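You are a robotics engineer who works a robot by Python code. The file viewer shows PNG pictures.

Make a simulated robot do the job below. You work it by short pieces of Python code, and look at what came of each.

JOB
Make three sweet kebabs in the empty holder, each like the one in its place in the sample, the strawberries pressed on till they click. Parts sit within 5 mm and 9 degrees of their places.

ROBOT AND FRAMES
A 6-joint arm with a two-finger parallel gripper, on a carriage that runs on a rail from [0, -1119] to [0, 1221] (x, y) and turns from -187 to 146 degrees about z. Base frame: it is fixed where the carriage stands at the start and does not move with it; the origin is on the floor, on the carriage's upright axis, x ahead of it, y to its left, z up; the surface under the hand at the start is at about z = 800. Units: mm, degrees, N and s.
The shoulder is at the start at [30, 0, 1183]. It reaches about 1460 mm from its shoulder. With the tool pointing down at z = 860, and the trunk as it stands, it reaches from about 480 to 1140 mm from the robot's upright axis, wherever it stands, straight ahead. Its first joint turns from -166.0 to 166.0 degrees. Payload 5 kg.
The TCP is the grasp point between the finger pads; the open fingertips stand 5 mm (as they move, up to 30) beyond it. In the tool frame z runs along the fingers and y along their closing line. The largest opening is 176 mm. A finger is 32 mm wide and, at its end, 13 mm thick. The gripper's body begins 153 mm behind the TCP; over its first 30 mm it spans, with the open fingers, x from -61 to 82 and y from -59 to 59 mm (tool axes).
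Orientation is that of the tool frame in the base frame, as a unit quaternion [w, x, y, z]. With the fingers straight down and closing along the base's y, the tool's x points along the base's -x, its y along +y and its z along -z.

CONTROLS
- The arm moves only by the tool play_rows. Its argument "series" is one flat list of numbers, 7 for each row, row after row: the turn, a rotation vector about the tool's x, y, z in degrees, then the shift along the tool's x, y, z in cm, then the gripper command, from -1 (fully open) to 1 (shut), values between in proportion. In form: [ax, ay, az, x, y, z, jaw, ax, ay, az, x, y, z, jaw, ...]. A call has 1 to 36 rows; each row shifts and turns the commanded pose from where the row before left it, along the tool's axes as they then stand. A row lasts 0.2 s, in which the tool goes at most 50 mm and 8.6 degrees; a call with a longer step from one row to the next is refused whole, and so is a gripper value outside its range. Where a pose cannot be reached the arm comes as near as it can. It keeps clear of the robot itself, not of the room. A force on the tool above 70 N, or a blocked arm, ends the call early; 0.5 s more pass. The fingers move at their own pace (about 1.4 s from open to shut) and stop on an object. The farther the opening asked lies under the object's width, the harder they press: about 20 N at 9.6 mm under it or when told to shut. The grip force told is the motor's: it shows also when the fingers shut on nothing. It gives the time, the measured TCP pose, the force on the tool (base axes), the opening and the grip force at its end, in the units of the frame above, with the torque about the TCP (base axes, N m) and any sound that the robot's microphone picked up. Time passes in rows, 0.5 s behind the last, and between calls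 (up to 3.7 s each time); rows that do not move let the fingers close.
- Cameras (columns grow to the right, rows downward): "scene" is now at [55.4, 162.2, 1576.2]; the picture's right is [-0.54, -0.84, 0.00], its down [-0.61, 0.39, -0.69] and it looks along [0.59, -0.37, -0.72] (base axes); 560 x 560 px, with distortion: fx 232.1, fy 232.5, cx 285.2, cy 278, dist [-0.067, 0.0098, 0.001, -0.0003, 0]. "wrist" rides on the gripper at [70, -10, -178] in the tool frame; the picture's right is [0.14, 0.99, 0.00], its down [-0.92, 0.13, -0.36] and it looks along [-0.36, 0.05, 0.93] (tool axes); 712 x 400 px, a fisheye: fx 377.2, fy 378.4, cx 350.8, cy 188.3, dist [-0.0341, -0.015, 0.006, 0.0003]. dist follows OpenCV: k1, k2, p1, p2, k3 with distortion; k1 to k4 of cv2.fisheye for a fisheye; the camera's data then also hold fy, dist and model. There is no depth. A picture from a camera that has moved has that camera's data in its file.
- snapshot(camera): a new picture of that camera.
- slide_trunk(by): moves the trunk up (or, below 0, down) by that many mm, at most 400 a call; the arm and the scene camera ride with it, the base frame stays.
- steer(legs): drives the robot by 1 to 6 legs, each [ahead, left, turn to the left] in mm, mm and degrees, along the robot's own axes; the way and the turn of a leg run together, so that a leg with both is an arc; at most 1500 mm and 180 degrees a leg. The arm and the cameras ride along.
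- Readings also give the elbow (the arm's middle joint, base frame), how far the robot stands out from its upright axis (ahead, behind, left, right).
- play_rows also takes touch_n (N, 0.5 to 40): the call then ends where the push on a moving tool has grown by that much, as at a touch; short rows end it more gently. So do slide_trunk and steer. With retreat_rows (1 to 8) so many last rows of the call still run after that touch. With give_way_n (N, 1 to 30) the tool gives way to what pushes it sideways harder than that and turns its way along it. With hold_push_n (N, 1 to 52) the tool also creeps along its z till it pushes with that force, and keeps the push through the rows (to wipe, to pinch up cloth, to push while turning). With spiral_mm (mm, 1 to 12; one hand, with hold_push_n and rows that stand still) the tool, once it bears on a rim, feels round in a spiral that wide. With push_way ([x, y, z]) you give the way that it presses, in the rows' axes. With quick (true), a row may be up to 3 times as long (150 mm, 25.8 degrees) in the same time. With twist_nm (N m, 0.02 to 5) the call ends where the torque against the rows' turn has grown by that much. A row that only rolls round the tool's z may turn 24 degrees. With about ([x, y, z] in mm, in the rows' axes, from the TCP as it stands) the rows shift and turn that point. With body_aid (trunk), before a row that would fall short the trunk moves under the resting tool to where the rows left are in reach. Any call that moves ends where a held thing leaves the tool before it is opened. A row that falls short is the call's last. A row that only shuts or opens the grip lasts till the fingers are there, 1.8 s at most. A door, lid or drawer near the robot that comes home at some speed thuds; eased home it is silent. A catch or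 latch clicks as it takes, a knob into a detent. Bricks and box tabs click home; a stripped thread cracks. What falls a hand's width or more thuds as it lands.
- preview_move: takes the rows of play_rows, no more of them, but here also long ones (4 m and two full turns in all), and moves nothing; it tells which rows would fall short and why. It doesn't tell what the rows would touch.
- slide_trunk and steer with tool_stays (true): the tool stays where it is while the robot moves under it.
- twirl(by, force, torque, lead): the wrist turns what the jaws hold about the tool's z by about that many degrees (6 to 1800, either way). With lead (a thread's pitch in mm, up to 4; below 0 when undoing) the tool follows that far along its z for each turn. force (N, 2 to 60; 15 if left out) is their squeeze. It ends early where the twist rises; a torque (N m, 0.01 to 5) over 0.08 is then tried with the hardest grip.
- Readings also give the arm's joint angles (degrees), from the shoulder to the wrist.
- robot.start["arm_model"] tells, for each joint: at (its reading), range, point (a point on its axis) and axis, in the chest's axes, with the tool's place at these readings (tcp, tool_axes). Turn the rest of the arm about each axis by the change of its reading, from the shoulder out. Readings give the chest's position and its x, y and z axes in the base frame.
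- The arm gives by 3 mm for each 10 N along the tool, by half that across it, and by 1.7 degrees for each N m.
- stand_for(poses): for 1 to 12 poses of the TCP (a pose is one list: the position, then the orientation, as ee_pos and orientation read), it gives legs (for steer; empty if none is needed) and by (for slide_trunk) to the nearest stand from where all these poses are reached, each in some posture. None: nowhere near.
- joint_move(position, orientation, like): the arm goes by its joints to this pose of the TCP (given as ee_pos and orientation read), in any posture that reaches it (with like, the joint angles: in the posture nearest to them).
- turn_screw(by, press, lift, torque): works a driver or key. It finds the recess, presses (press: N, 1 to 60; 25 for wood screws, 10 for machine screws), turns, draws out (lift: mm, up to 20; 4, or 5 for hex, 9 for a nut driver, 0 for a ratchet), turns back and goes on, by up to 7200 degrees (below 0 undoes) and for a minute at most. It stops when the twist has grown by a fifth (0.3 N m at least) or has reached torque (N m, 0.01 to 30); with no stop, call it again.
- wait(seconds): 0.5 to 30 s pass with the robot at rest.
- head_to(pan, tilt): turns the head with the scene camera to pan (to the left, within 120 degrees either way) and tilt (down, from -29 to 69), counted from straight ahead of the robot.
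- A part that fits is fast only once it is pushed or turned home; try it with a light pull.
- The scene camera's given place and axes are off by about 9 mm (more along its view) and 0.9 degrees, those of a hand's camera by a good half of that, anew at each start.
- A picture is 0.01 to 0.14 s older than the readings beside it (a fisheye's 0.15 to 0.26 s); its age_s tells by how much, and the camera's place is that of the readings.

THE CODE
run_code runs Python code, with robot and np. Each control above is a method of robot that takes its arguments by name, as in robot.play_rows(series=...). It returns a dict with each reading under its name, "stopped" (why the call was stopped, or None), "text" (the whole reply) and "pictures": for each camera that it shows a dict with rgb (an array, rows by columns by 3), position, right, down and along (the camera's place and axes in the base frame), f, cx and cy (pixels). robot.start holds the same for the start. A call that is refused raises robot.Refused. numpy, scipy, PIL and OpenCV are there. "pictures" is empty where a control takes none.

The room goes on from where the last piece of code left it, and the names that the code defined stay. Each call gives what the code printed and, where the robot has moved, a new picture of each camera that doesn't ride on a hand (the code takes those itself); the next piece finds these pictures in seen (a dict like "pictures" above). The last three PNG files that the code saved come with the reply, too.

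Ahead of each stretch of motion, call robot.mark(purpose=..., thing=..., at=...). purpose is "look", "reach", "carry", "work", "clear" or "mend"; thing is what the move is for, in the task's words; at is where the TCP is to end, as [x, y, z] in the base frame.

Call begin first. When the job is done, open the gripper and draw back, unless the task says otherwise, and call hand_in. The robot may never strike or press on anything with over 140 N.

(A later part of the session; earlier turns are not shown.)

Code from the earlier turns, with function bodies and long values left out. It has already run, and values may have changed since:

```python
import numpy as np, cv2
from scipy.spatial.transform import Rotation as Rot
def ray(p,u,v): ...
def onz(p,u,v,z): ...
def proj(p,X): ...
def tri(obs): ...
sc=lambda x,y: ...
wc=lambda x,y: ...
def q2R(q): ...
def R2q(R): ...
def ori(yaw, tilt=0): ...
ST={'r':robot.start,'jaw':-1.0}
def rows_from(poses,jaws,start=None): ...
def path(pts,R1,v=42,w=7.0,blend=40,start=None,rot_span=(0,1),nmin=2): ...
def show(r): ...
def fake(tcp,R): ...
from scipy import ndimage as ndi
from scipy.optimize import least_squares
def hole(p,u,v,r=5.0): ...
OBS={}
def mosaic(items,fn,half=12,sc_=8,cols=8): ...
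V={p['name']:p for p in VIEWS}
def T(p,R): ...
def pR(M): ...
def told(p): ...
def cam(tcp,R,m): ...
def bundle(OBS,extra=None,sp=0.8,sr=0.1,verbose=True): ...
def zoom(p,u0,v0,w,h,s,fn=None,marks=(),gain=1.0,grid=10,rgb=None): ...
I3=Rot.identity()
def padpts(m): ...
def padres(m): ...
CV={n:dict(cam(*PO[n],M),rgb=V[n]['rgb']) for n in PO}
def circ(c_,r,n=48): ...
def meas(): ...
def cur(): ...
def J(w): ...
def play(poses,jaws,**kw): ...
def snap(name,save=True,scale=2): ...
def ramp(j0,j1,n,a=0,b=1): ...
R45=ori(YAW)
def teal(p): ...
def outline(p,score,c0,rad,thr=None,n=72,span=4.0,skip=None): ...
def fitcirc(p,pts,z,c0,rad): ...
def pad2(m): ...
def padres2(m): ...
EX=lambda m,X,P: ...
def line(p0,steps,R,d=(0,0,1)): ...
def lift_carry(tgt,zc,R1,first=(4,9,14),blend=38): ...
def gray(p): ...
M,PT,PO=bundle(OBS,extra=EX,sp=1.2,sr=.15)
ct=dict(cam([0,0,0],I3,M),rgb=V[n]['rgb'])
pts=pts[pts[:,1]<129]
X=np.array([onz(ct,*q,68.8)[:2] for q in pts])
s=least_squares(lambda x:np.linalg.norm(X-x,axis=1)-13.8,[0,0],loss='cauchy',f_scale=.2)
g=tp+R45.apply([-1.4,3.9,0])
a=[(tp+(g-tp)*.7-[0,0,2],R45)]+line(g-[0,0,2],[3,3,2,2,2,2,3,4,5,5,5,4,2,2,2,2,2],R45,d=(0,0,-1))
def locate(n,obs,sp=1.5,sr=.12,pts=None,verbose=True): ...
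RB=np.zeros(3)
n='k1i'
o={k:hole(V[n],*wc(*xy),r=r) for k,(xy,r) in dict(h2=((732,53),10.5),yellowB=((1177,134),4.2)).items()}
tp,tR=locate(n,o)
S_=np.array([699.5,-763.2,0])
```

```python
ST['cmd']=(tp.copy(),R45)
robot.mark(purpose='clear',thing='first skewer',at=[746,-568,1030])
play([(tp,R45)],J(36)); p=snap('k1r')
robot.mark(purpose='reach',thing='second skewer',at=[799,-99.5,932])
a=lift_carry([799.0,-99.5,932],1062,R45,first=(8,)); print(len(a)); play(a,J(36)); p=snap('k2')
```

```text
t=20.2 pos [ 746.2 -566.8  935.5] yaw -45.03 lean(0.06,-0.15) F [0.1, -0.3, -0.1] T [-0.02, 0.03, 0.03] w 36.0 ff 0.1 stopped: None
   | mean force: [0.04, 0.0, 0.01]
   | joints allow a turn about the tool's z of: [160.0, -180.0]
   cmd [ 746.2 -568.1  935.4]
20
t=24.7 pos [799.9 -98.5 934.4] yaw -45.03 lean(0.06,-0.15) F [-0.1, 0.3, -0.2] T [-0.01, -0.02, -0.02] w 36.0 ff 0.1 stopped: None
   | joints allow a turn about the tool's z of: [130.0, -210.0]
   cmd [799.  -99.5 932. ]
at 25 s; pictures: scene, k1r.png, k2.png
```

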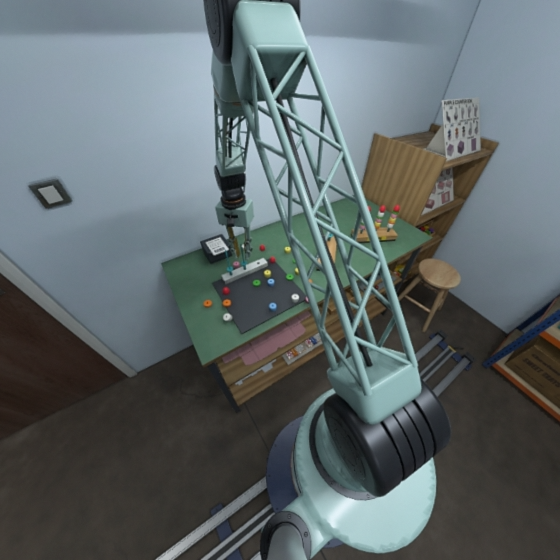

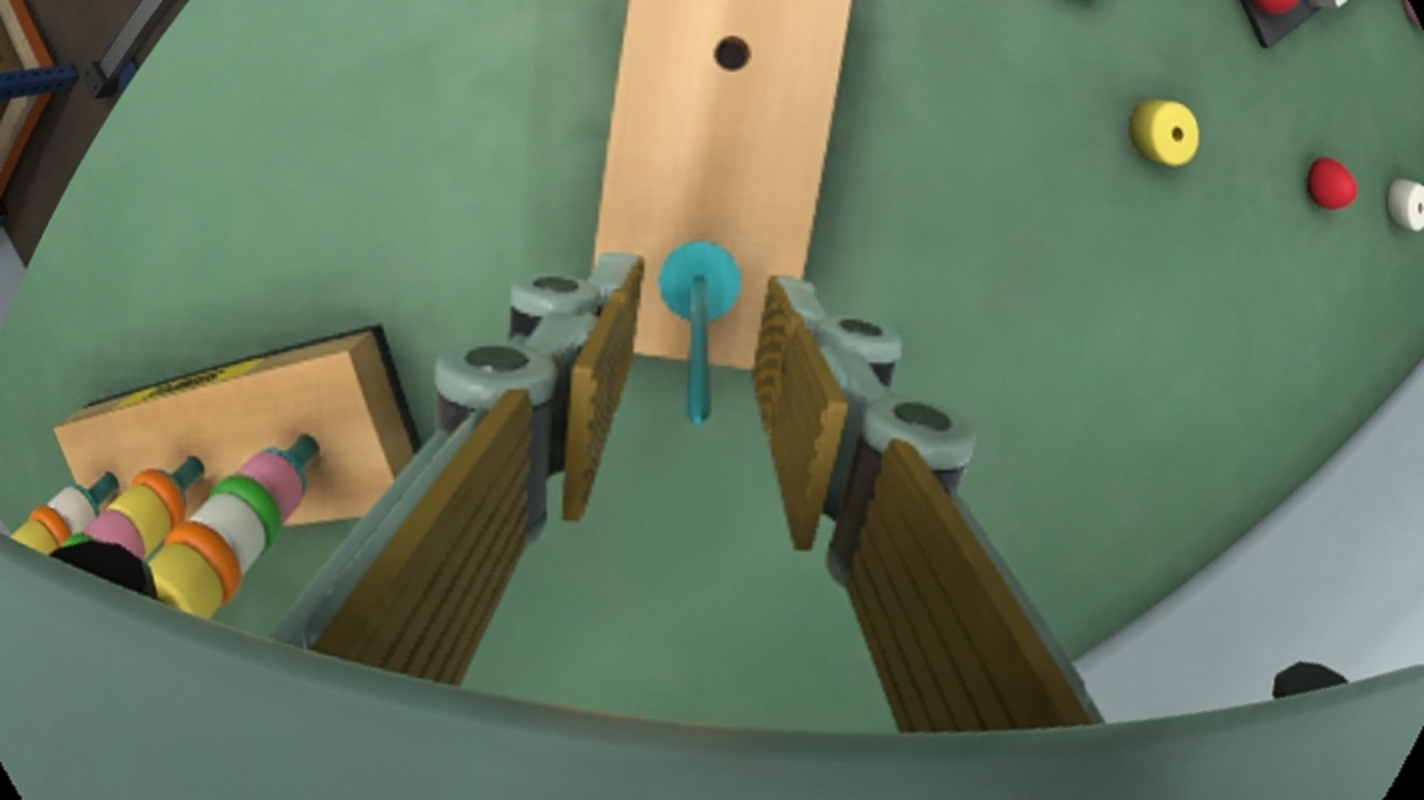

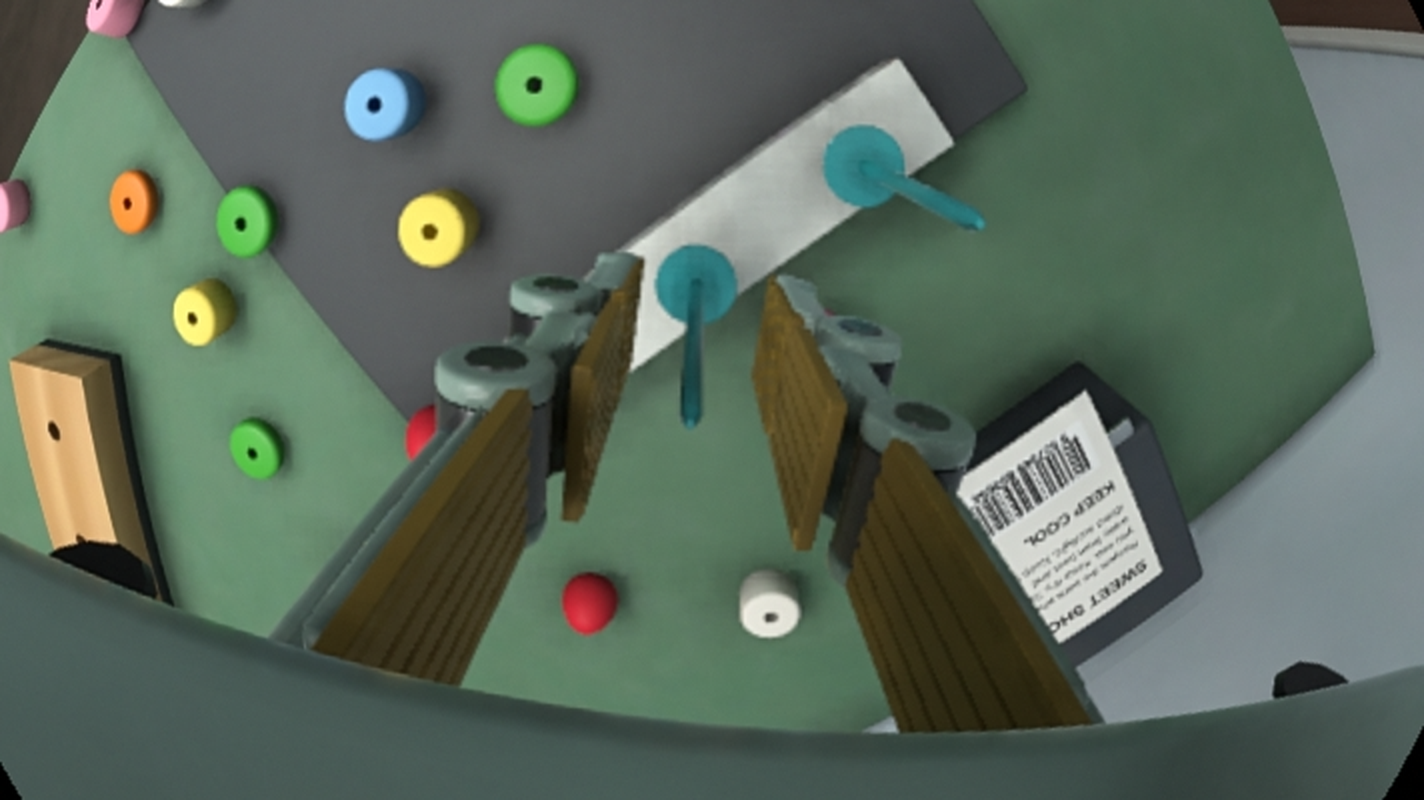

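```python
GONE=set()
SWEETS=['yellowA','yellowB','yellowC','greenA','greenB','greenC','orangeA','orangeB','orangeC','pinkA','pinkC','whiteA','whiteB','whiteC','blue1','blue2']
def fingermask(w):
    """rough picture mask of the gripper at opening w"""
    m=np.zeros((400,712),'u1'); ct=cam([0,0,0],I3,M); h=w/2
    def box(x,y0,y1,z0,z1,y2=None,y3=None):
        y2=y0 if y2 is None else y2; y3=y1 if y3 is None else y3
        P=[[sx*x,y,z] for sx in(-1,1) for y,z in((y0,z0),(y1,z0),(y2,z1),(y3,z1))]
        cv2.fillConvexPoly(m,cv2.convexHull(np.round(proj(ct,P)).astype('i4')),1)
    for s in(-1,1):
        box(17,s*(h-1),s*(h+15),32,-15); box(20,s*(h-1),s*(h+33),-5,-85); box(19,s*(h+12),s*(h+33),-70,-140,s*28,s*50)
    cv2.fillPoly(m,[np.array([[0,260],[80,268],[100,305],[200,332],[350,357],[480,360],[630,325],[712,322],[712,400],[0,400]],'i4')],1)
    return cv2.dilate(m,np.ones((7,7),'u1'))
def dots(n,names=None,search=6):
    p=CV[n]; g=V[n]['rgb'].astype(float).max(2); fm=fingermask(V[n]['w']); out={}
    for k in names or [k for k in SWEETS+['h1','h2','h3'] if k in PT and k not in GONE]:
        X=PT[k]; 
        if (X-p['position'])@p['along']<50: continue
        u,v=proj(p,X)[0]; rad=6.2 if k[0]=='h' else 3.0
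        q=proj(p,circ(X,rad,24)); rr=np.linalg.norm(q-[u,v],axis=1); r=rr.max()
        if not(r+5<u<706-r and r+5<v<394-r) or fm[int(v),int(u)] or rr.min()<1.15: continue
        d=ndi.gaussian_filter(g,r*.9)-ndi.gaussian_filter(g,r*.45)
        x0,y0=max(int(u)-search,0),max(int(v)-search,0); win=d[y0:int(v)+search+1,x0:int(u)+search+1]
        j,i=np.unravel_index(win.argmax(),win.shape)
        if win.max()<6: continue
        out[k]=hole(V[n],x0+i,y0+j,r=r+1.0)
    return out
def loc(n,extra={},skip=(),verbose=True):
    o={k:v for k,v in dots(n).items() if k not in skip}; o.update(extra)
    locate(n,o,verbose=False)
    e=np.linalg.norm(proj(CV[n],[PT[k] for k in o])-np.array(list(o.values())),axis=1)
    bad=[k for k,x in zip(o,e) if x>1.3]
    if bad: print('dropped',bad)
    o={k:v for k,v in o.items() if k not in bad}; LOC[n]=o
    return locate(n,o,verbose=verbose)
LOC={}
def disc(n,c0,z):
    p=CV[n]; pts=outline(p,teal(p),[c0[0],c0[1],z],13.7,thr=.06); x,e=fitcirc(p,pts,z,c0,13.7); return np.array([x[0],x[1],z]),x[2]
def tool(n,X): return PO[n][1].inv().apply(np.array(X)-PO[n][0])
GONE|={'h3'}
tp,tR=loc('k2')
for k,v in LOC['k2'].items(): OBS['k2',k]=v
OBS['k2','blue2']=hole(V['k2'],*wc(374,104),r=5.5)
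d,r_=disc('k2',PT['dB'],863.4); print(d,r_,tool('k2',d))
zoom(V['k2'],325,190,45,35,14,'a.png'); zoom(V['k1r'],325,190,45,35,14,'b.png')
```

```text
k2 tcp [799.6 -98.3 933.1] d [-0.61, -0.28, -0.19, -0.1, 0.21, -0.11] res {'yellowA': [0.3, 0.0], 'yellowC': [-0.1, 0.1], 'greenA': [0.0, 0.2], 'greenB': [0.1, -0.1], 'greenC': [-0.0, -0.0], 'orangeC': [-0.3, -0.0], 'whiteA': [-0.1, -0.1], 'h1': [-0.1, 0.0]}
[798.8 -99.8 863.4] 13.748547504544733 [-0.4 -1.2 69.7]
at 25 s; pictures: a.png, b.png
```

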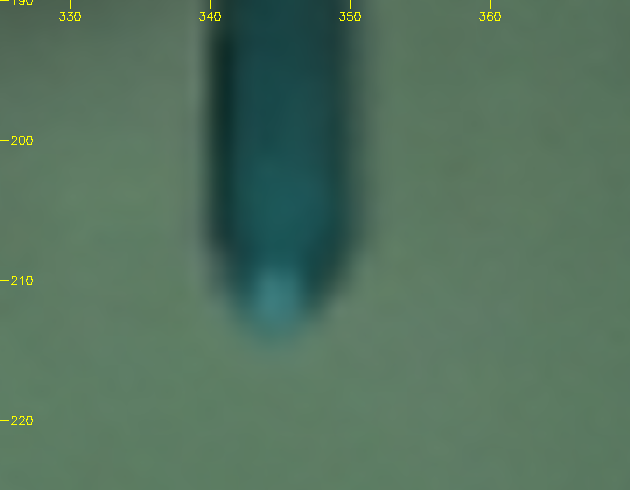

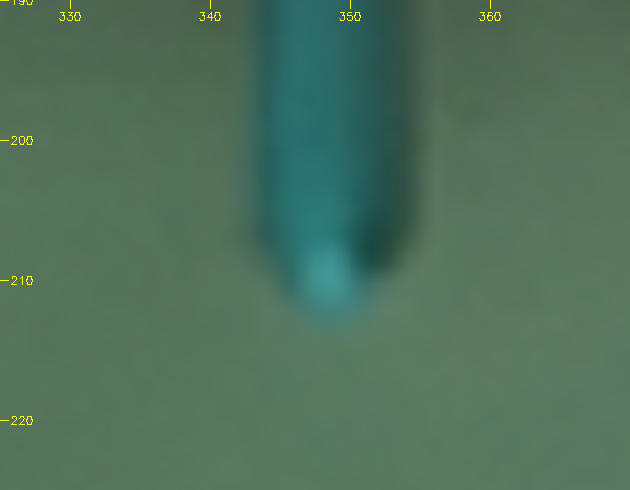

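```python
tB=tool('k2',onz(CV['k2'],344.9,211.5,974.8)); print(tB)
ST['cmd']=(tp.copy(),R45); g=tp+R45.apply([-0.6,-1.4,0])
r=play([(tp+(g-tp)*.6,R45),(g,R45),(g,R45)],[J(20),J(8),1]); p=snap('k2c',save=False)
assert 3<r['width']<7 and r['finger_force']>10
robot.mark(purpose='carry',thing='second skewer to the middle hole of the empty holder',at=[689,-511,936])
a=lift_carry([PT['h2'][0]+1.5,PT['h2'][1],979],1015,R45); play(a,1); p=snap('k2p')
tp,tR=loc('k2p',skip=('h2',)); print(tool('k2p',PT['h2']))
```

```text
[ -1.4  -1.7 -41.7]
t=26.3 pos [798.8 -99.5 932. ] yaw -45.03 lean(0.06,-0.15) F [-0.2, -0.5, 0.1] T [0.0, -0.03, 0.0] w 5.0 ff 16.3 stopped: None
   | joints allow a turn about the tool's z of: [130.0, -210.0]
   cmd [799.1 -99.7 933.1]
t=30.2 pos [ 689.3 -510.6  977.6] yaw -45.03 lean(0.12,-0.30) F [-0.2, 0.6, 0.1] T [-0.03, -0.01, 0.0] w 5.0 ff 16.7 stopped: None
   | joints allow a turn about the tool's z of: [160.0, -180.0]
   cmd [ 690.2 -510.9  979. ]
k2p tcp [ 688.1 -512.7  978.5] d [-1.58, -1.39, 0.8, 0.0, -0.01, -0.14] res {'yellowB': [-0.1, 0.0], 'greenB': [-0.0, 0.1], 'whiteA': [0.0, 0.1], 'h1': [-0.0, -0.2]}
[  1.4   2.  142.2]
at 30 s; pictures: scene, k2p.png
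```

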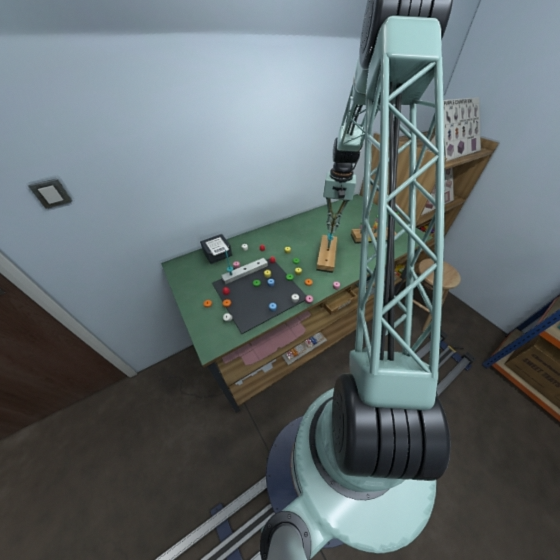

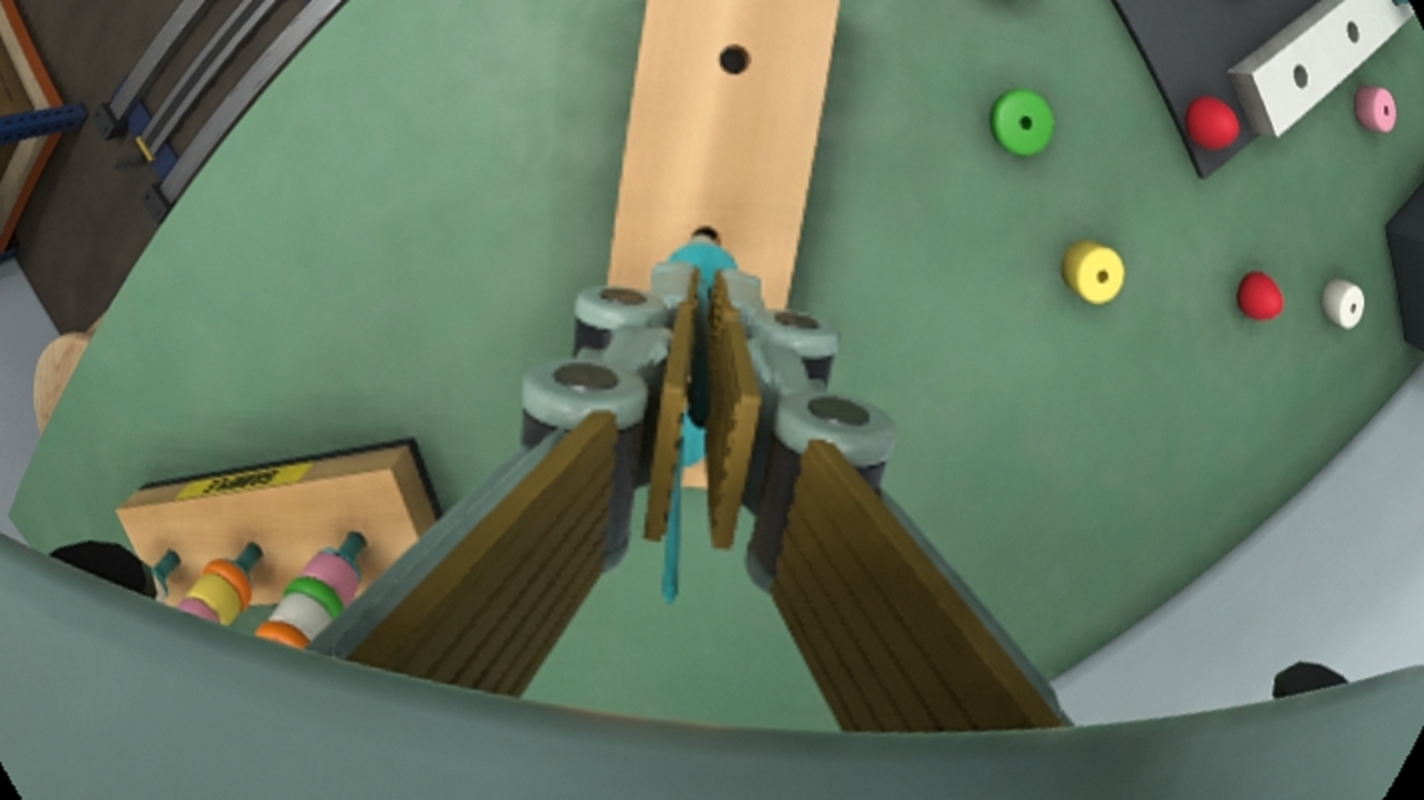

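```python
def helddisc(n,z):
    ct=dict(cam([0,0,0],I3,M),rgb=V[n]['rgb'])
    pts=outline(ct,teal(ct),[0.4,0,z],13.7,thr=.1,n=180,span=2.5); pts=pts[pts[:,1]<129]
    X=np.array([onz(ct,*q,z)[:2] for q in pts]); return least_squares(lambda x:np.linalg.norm(X-x,axis=1)-13.8,[0,0],loss='cauchy',f_scale=.2).x
n='k2p'; dd=helddisc(n,69.7); print(dd); ct=cam([0,0,0],I3,M)
zoom(V[n],330,105,45,35,24,'a.png',marks=[proj(CV[n],circ(PT['h2'],6.2)),proj(ct,circ([*dd,69.7],13.8)),proj(ct,circ([dd[0]+.4,dd[1],128.7],5.7))])
```

```text
[ 0.6 -0.1]
at 30 s; pictures: a.png
```

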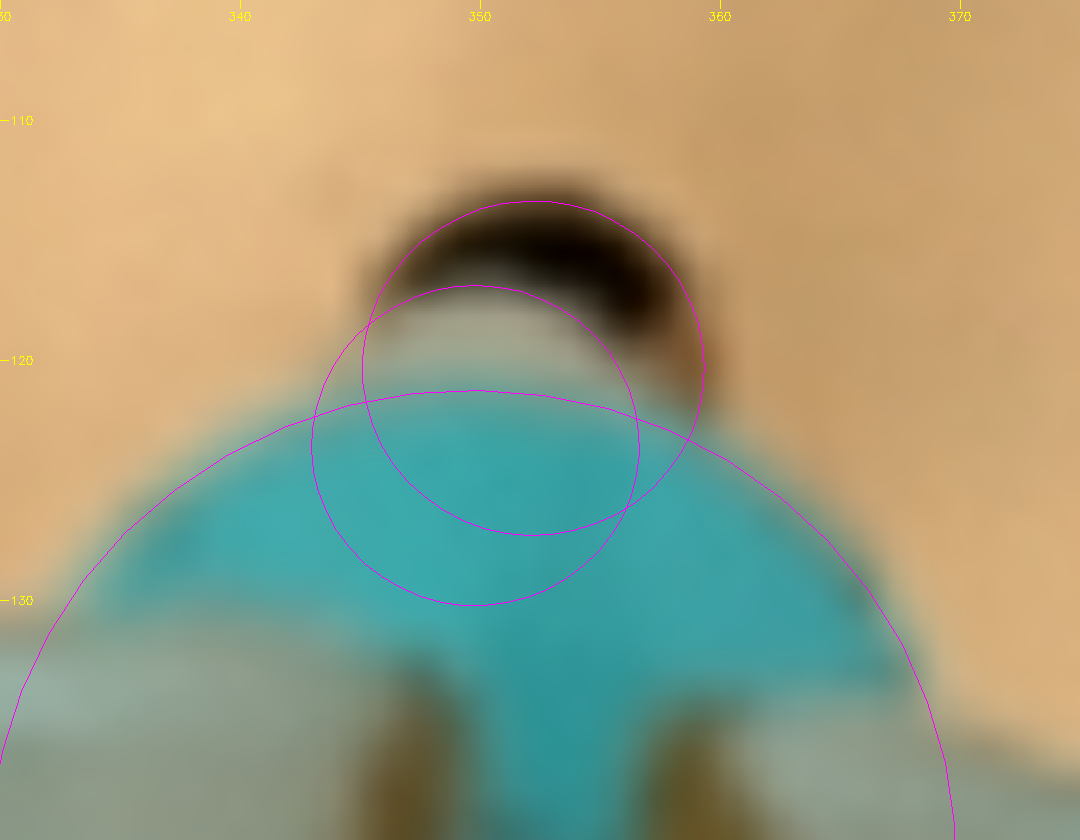

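```python
def seat_skewer(tp,corr,zend):
    ST['cmd']=(tp.copy(),R45); g=tp+R45.apply([corr[0],corr[1],0])
    D=tp[2]-zend; mid=D-16-3
    a=[(tp+(g-tp)*.7-[0,0,2],R45)]+line(g-[0,0,2],[4,4,2,2,2]+[mid/5]*5+[1.5]*6,R45,d=(0,0,-1))
    return play(a,1,touch_n=3.5)
r=seat_skewer(tp,(0.7,2.1),866.6+69.7)
```

```text
t=33.8 pos [ 691.1 -509.2  936.5] yaw -45.03 lean(0.06,-0.15) F [0.2, -0.1, -0.2] T [0.04, 0.03, 0.01] w 5.0 ff 16.8 stopped: stopped in row 15: the force on the tool changed by as much as was asked; the commanded pose now lies on the row's line, as far along as the tool got
   | joints allow a turn about the tool's z of: [160.0, -180.0]
   | stopped in row 15: the force on the tool changed by as much as was asked; the commanded pose now lies on the row's line, as far along as the tool got
   cmd [ 689.1 -510.8  930.3]
at 34 s; pictures: scene
```

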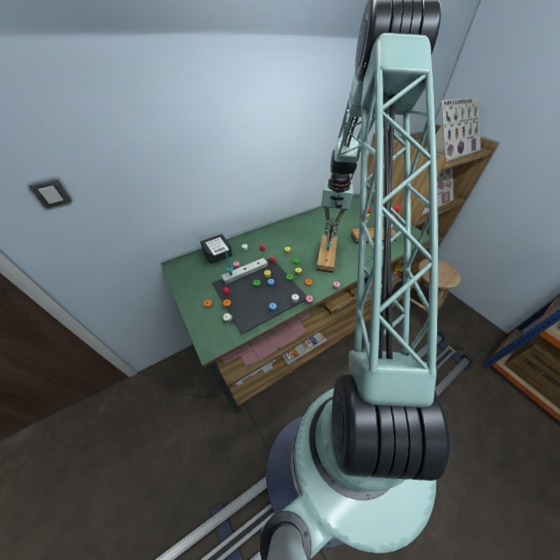

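```python
GONE|={'h2'}
ST['cmd']=(np.array([689.1,-510.8,936.3]),R45)
robot.mark(purpose='clear',thing='second skewer',at=[689,-511,1030])
play([ST['cmd']],J(36)); p=snap('k2r'); tp,tR=loc('k2r'); ST['cmd']=(tp.copy(),R45)
robot.mark(purpose='reach',thing='third skewer',at=[799,-29.5,932])
a=lift_carry([798.6,-30.3,931],1062,R45,first=(8,)); play(a,J(36)); p=snap('k3')
tp,tR=loc('k3'); d,r_=disc('k3',PT['dC'],863.4); print(d,r_,tool('k3',d))
def tipfind(n,X,search=7):
    """bright point of a skewer's tip near its predicted place"""
    p=CV[n]; u,v=proj(p,X)[0]; f=V[n]['rgb'].astype(float); s=ndi.gaussian_filter(f[...,2]-f[...,0],1.0)
    x0,y0=int(u)-search,int(v)-search; w=s[y0:y0+2*search+2,x0:x0+2*search+2]; j,i=np.unravel_index(w.argmax(),w.shape)
    w2=np.clip(s[y0+j-2:y0+j+3,x0+i-2:x0+i+3]-.8*w.max(),0,None); cy,cx=ndi.center_of_mass(w2)
    return x0+i-2+cx,y0+j-2+cy
print(tipfind('k2',PT['tB']),tipfind('k1',PT['tA']))
uv=tipfind('k3',PT['tC']); print(uv,tool('k3',onz(CV['k3'],*uv,974.8)))
```

```text
t=34.5 pos [ 691.1 -509.2  936.5] yaw -45.03 lean(0.06,-0.15) F [0.3, -0.5, -0.4] T [0.0, 0.0, 0.01] w 36.2 ff 0.2 stopped: None
   | mean force: [0.18, -0.06, 0.0]
   | joints allow a turn about the tool's z of: [160.0, -180.0]
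   cmd [ 689.1 -510.8  936.3]
k2r tcp [ 690.5 -510.7  935.4] d [-1.1, -1.49, -0.7, -0.06, 0.0, -0.17] res {'yellowB': [0.0, 0.1], 'greenB': [-0.2, 0.1], 'h1': [0.1, -0.3]}
t=39.5 pos [799.9 -29.7 930.4] yaw -45.03 lean(-0.04,-0.11) F [0.9, 0.0, -0.5] T [0.01, 0.02, 0.01] w 36.2 ff 0.1 stopped: None
   | joints allow a turn about the tool's z of: [130.0, -210.0]
   cmd [798.6 -30.3 931. ]
k3 tcp [799.6 -29.3 932.1] d [-0.39, -0.1, 1.59, -0.2, 0.1, -0.09] res {'yellowA': [0.2, -0.0], 'yellowC': [-0.0, 0.2], 'greenA': [0.1, 0.0], 'greenB': [0.1, 0.0], 'greenC': [-0.0, 0.0], 'orangeC': [-0.3, -0.1], 'pinkA': [0.1, -0.2], 'whiteA': [-0.3, 0.1], 'h1': [-0.1, -0.0]}
[799.  -29.5 863.4] 13.737848918920514 [ 0.4 -0.3 68.7]
(np.float64(344.8430343681851), np.float64(209.59842292367006)) (np.float64(347.3047250019979), np.float64(204.910392481931))
(np.float64(347.00898275223597), np.float64(206.8207332349623)) [  1.3  -1.2 -42.7]
at 40 s; pictures: scene, k2r.png, k3.png
```

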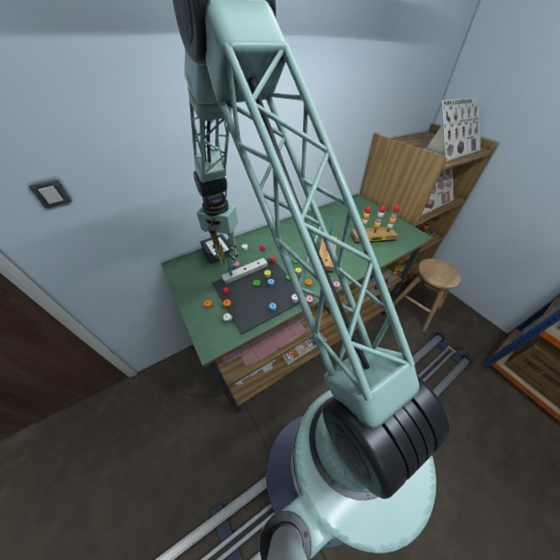

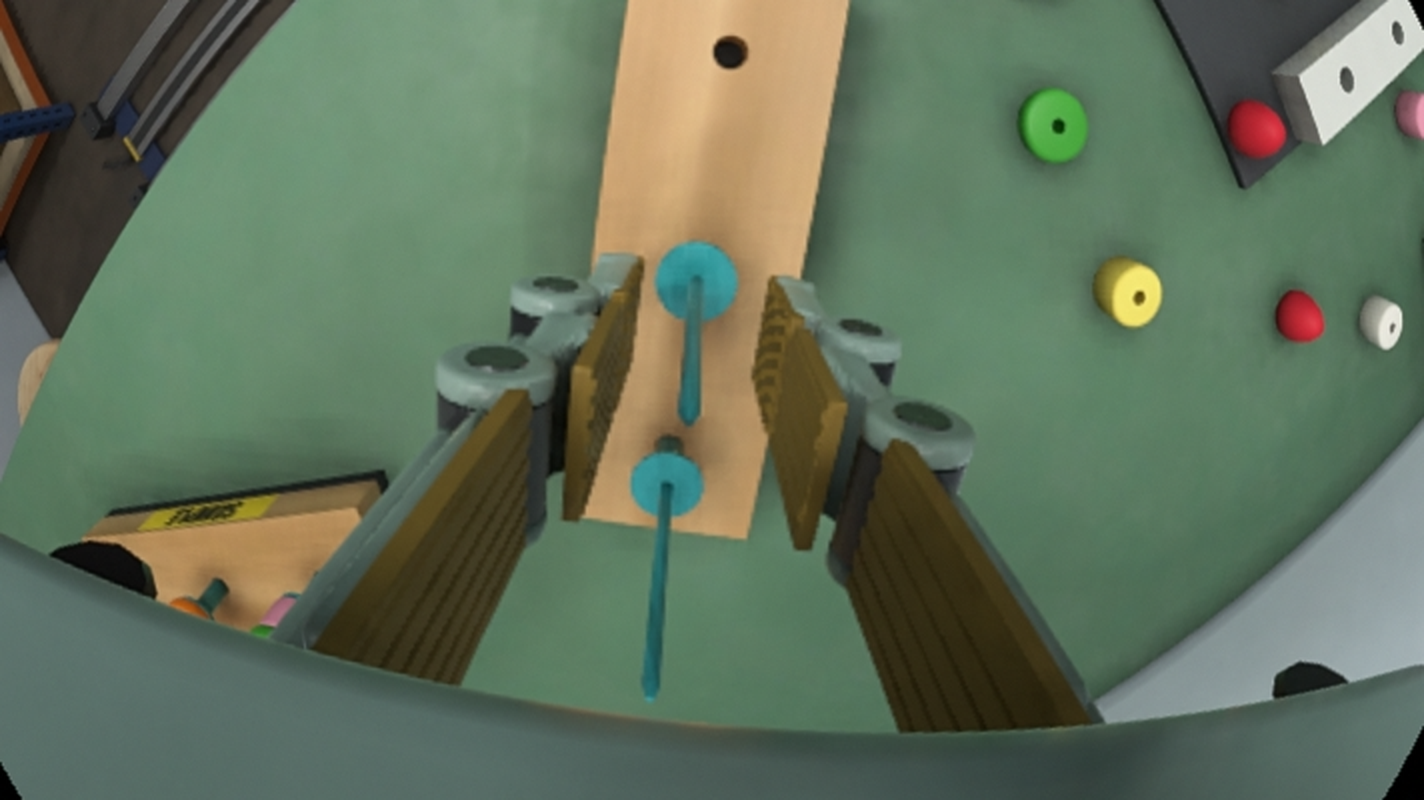

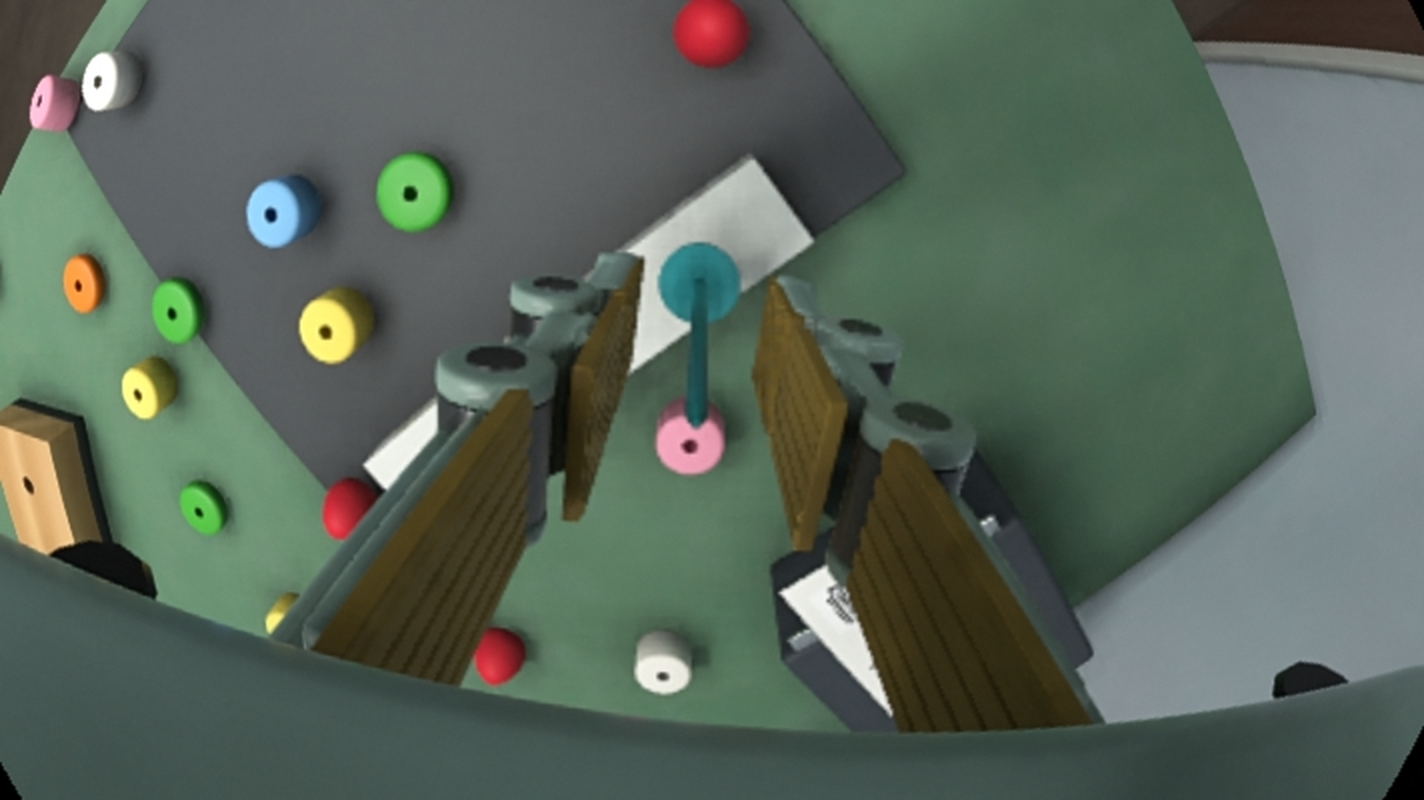

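```python
for k,v in LOC['k3'].items(): OBS['k3',k]=v
OBS['k3','blue2']=hole(V['k3'],*wc(271,214),r=5); OBS['k3','whiteB']=hole(V['k3'],*wc(98,82),r=3.5); OBS['k3','pinkB']=hole(V['k3'],*wc(40,101),r=2.6)
for nn in('k2p','k2r'):
    for k,v in LOC[nn].items(): OBS[nn,k]=v
ST['cmd']=(tp.copy(),R45); g=tp+R45.apply([0.3,-0.5,0])
r=play([(tp+(g-tp)*.6,R45),(g,R45),(g,R45)],[J(20),J(8),1])
assert 3<r['width']<7 and r['finger_force']>10
robot.mark(purpose='carry',thing='third skewer to the left hole of the empty holder',at=[632,-454,936])
a=lift_carry([PT['h1'][0]+2,PT['h1'][1]+1,979],1015,R45); play(a,1); n='k3p'; p=snap(n)
tp,tR=loc(n,skip=('h1',)); print(tool(n,PT['h1']))
dd=helddisc(n,68.7); print(dd)
zoom(V[n],330,105,45,35,24,'a.png',marks=[proj(CV[n],circ(PT['h1'],6.2)),proj(ct,circ([*dd,68.7],13.8)),proj(ct,circ([dd[0]+.2,dd[1],127.7],5.7))])
```

```text
t=41.1 pos [798.1 -27.9 932.1] yaw -45.03 lean(-0.04,-0.11) F [0.0, 0.3, 0.0] T [-0.02, -0.01, 0.0] w 5.0 ff 16.7 stopped: None
   | joints allow a turn about the tool's z of: [130.0, -210.0]
   cmd [799.  -29.4 932.1]
t=45.2 pos [ 633.  -453.2  979.2] yaw -45.03 lean(-0.04,-0.11) F [-0.5, -0.4, -0.2] T [0.02, -0.01, 0.04] w 5.0 ff 16.2 stopped: None
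   | joints allow a turn about the tool's z of: [160.0, -180.0]
   cmd [ 634.3 -452.6  979. ]
k3p tcp [ 632.3 -452.7  979.9] d [-0.79, -0.36, 1.05, 0.02, 0.03, -0.09] res {'yellowA': [0.0, 0.0], 'yellowB': [-0.0, 0.0], 'yellowC': [-0.0, -0.0], 'greenB': [-0.2, 0.0], 'greenC': [0.2, -0.1], 'pinkA': [-0.0, 0.0]}
[ -0.6  -0.4 143.2]
[-0.3  0. ]
at 45 s; pictures: scene, k3p.png, a.png
```

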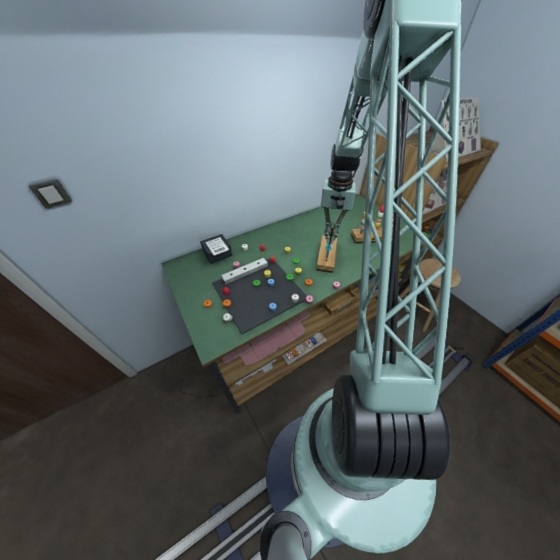

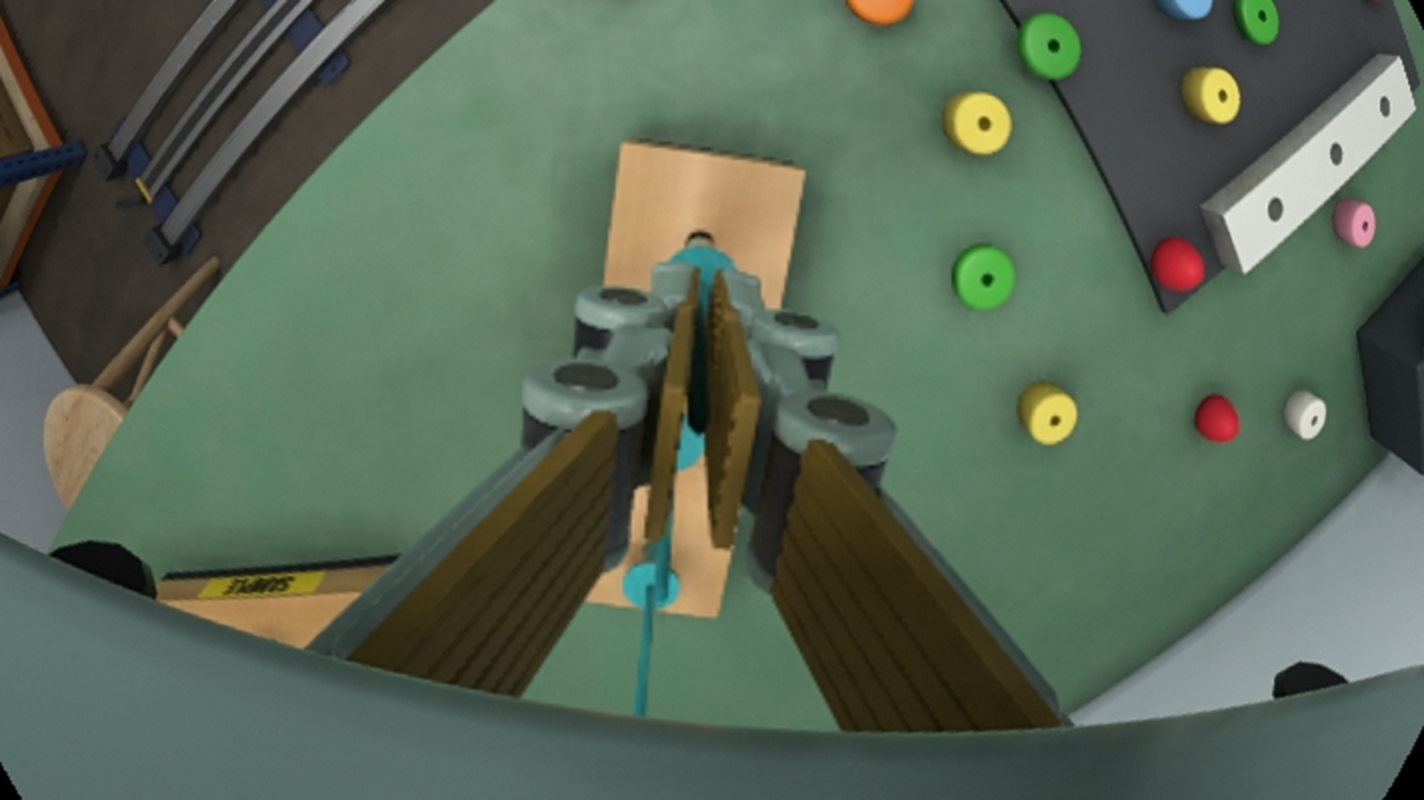

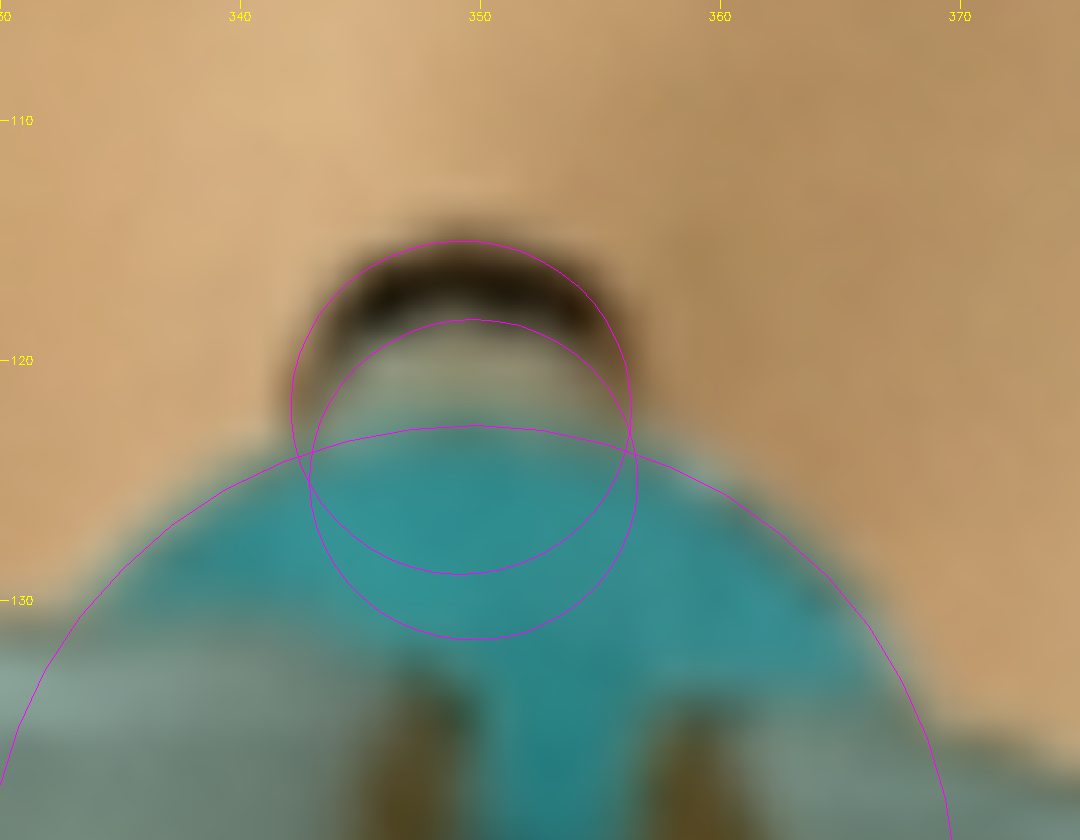

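```python
for k,v in LOC[n].items(): OBS[n,k]=v
r=seat_skewer(tp,(-0.1,-0.4),866.4+68.7)
assert r['stopped'] and r['ee_pos'][2]<939
GONE|={'h1'}
ST['cmd']=(np.array([632.1,-453.0,935.3]),R45)
robot.mark(purpose='clear',thing='third skewer',at=[632,-453,1030])
play([ST['cmd']],J(36)); p=snap('k3r'); tp,tR=loc('k3r'); ST['cmd']=(tp.copy(),R45)
for k,v in LOC['k3r'].items(): OBS['k3r',k]=v
```

```text
t=48.4 pos [ 633.9 -451.2  935.9] yaw -45.03 lean(-0.04,-0.11) F [-0.4, 0.1, 0.4] T [-0.03, -0.01, -0.02] w 5.0 ff 16.4 stopped: stopped in row 13: the force on the tool changed by as much as was asked; the commanded pose now lies on the row's line, as far along as the tool got
   | joints allow a turn about the tool's z of: [160.0, -180.0]
   | stopped in row 13: the force on the tool changed by as much as was asked; the commanded pose now lies on the row's line, as far along as the tool got
   cmd [ 632.1 -453.   929.1]
t=49.1 pos [ 633.9 -451.1  935.8] yaw -45.03 lean(-0.04,-0.11) F [-0.4, -0.2, 0.2] T [0.01, 0.01, 0.01] w 36.1 ff 0.1 stopped: None
   | mean force: [-0.05, 0.06, 0.11]
   | joints allow a turn about the tool's z of: [160.0, -180.0]
   cmd [ 632.1 -453.   935.3]
k3r tcp [ 633.9 -453.1  935.2] d [-1.04, -1.4, -0.45, -0.08, 0.03, -0.07] res {'yellowA': [-0.3, 0.1], 'yellowB': [0.0, 0.1], 'yellowC': [0.2, -0.1], 'greenB': [-0.2, 0.0], 'greenC': [0.2, -0.1]}
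at 49 s; pictures: scene, k3r.png
```

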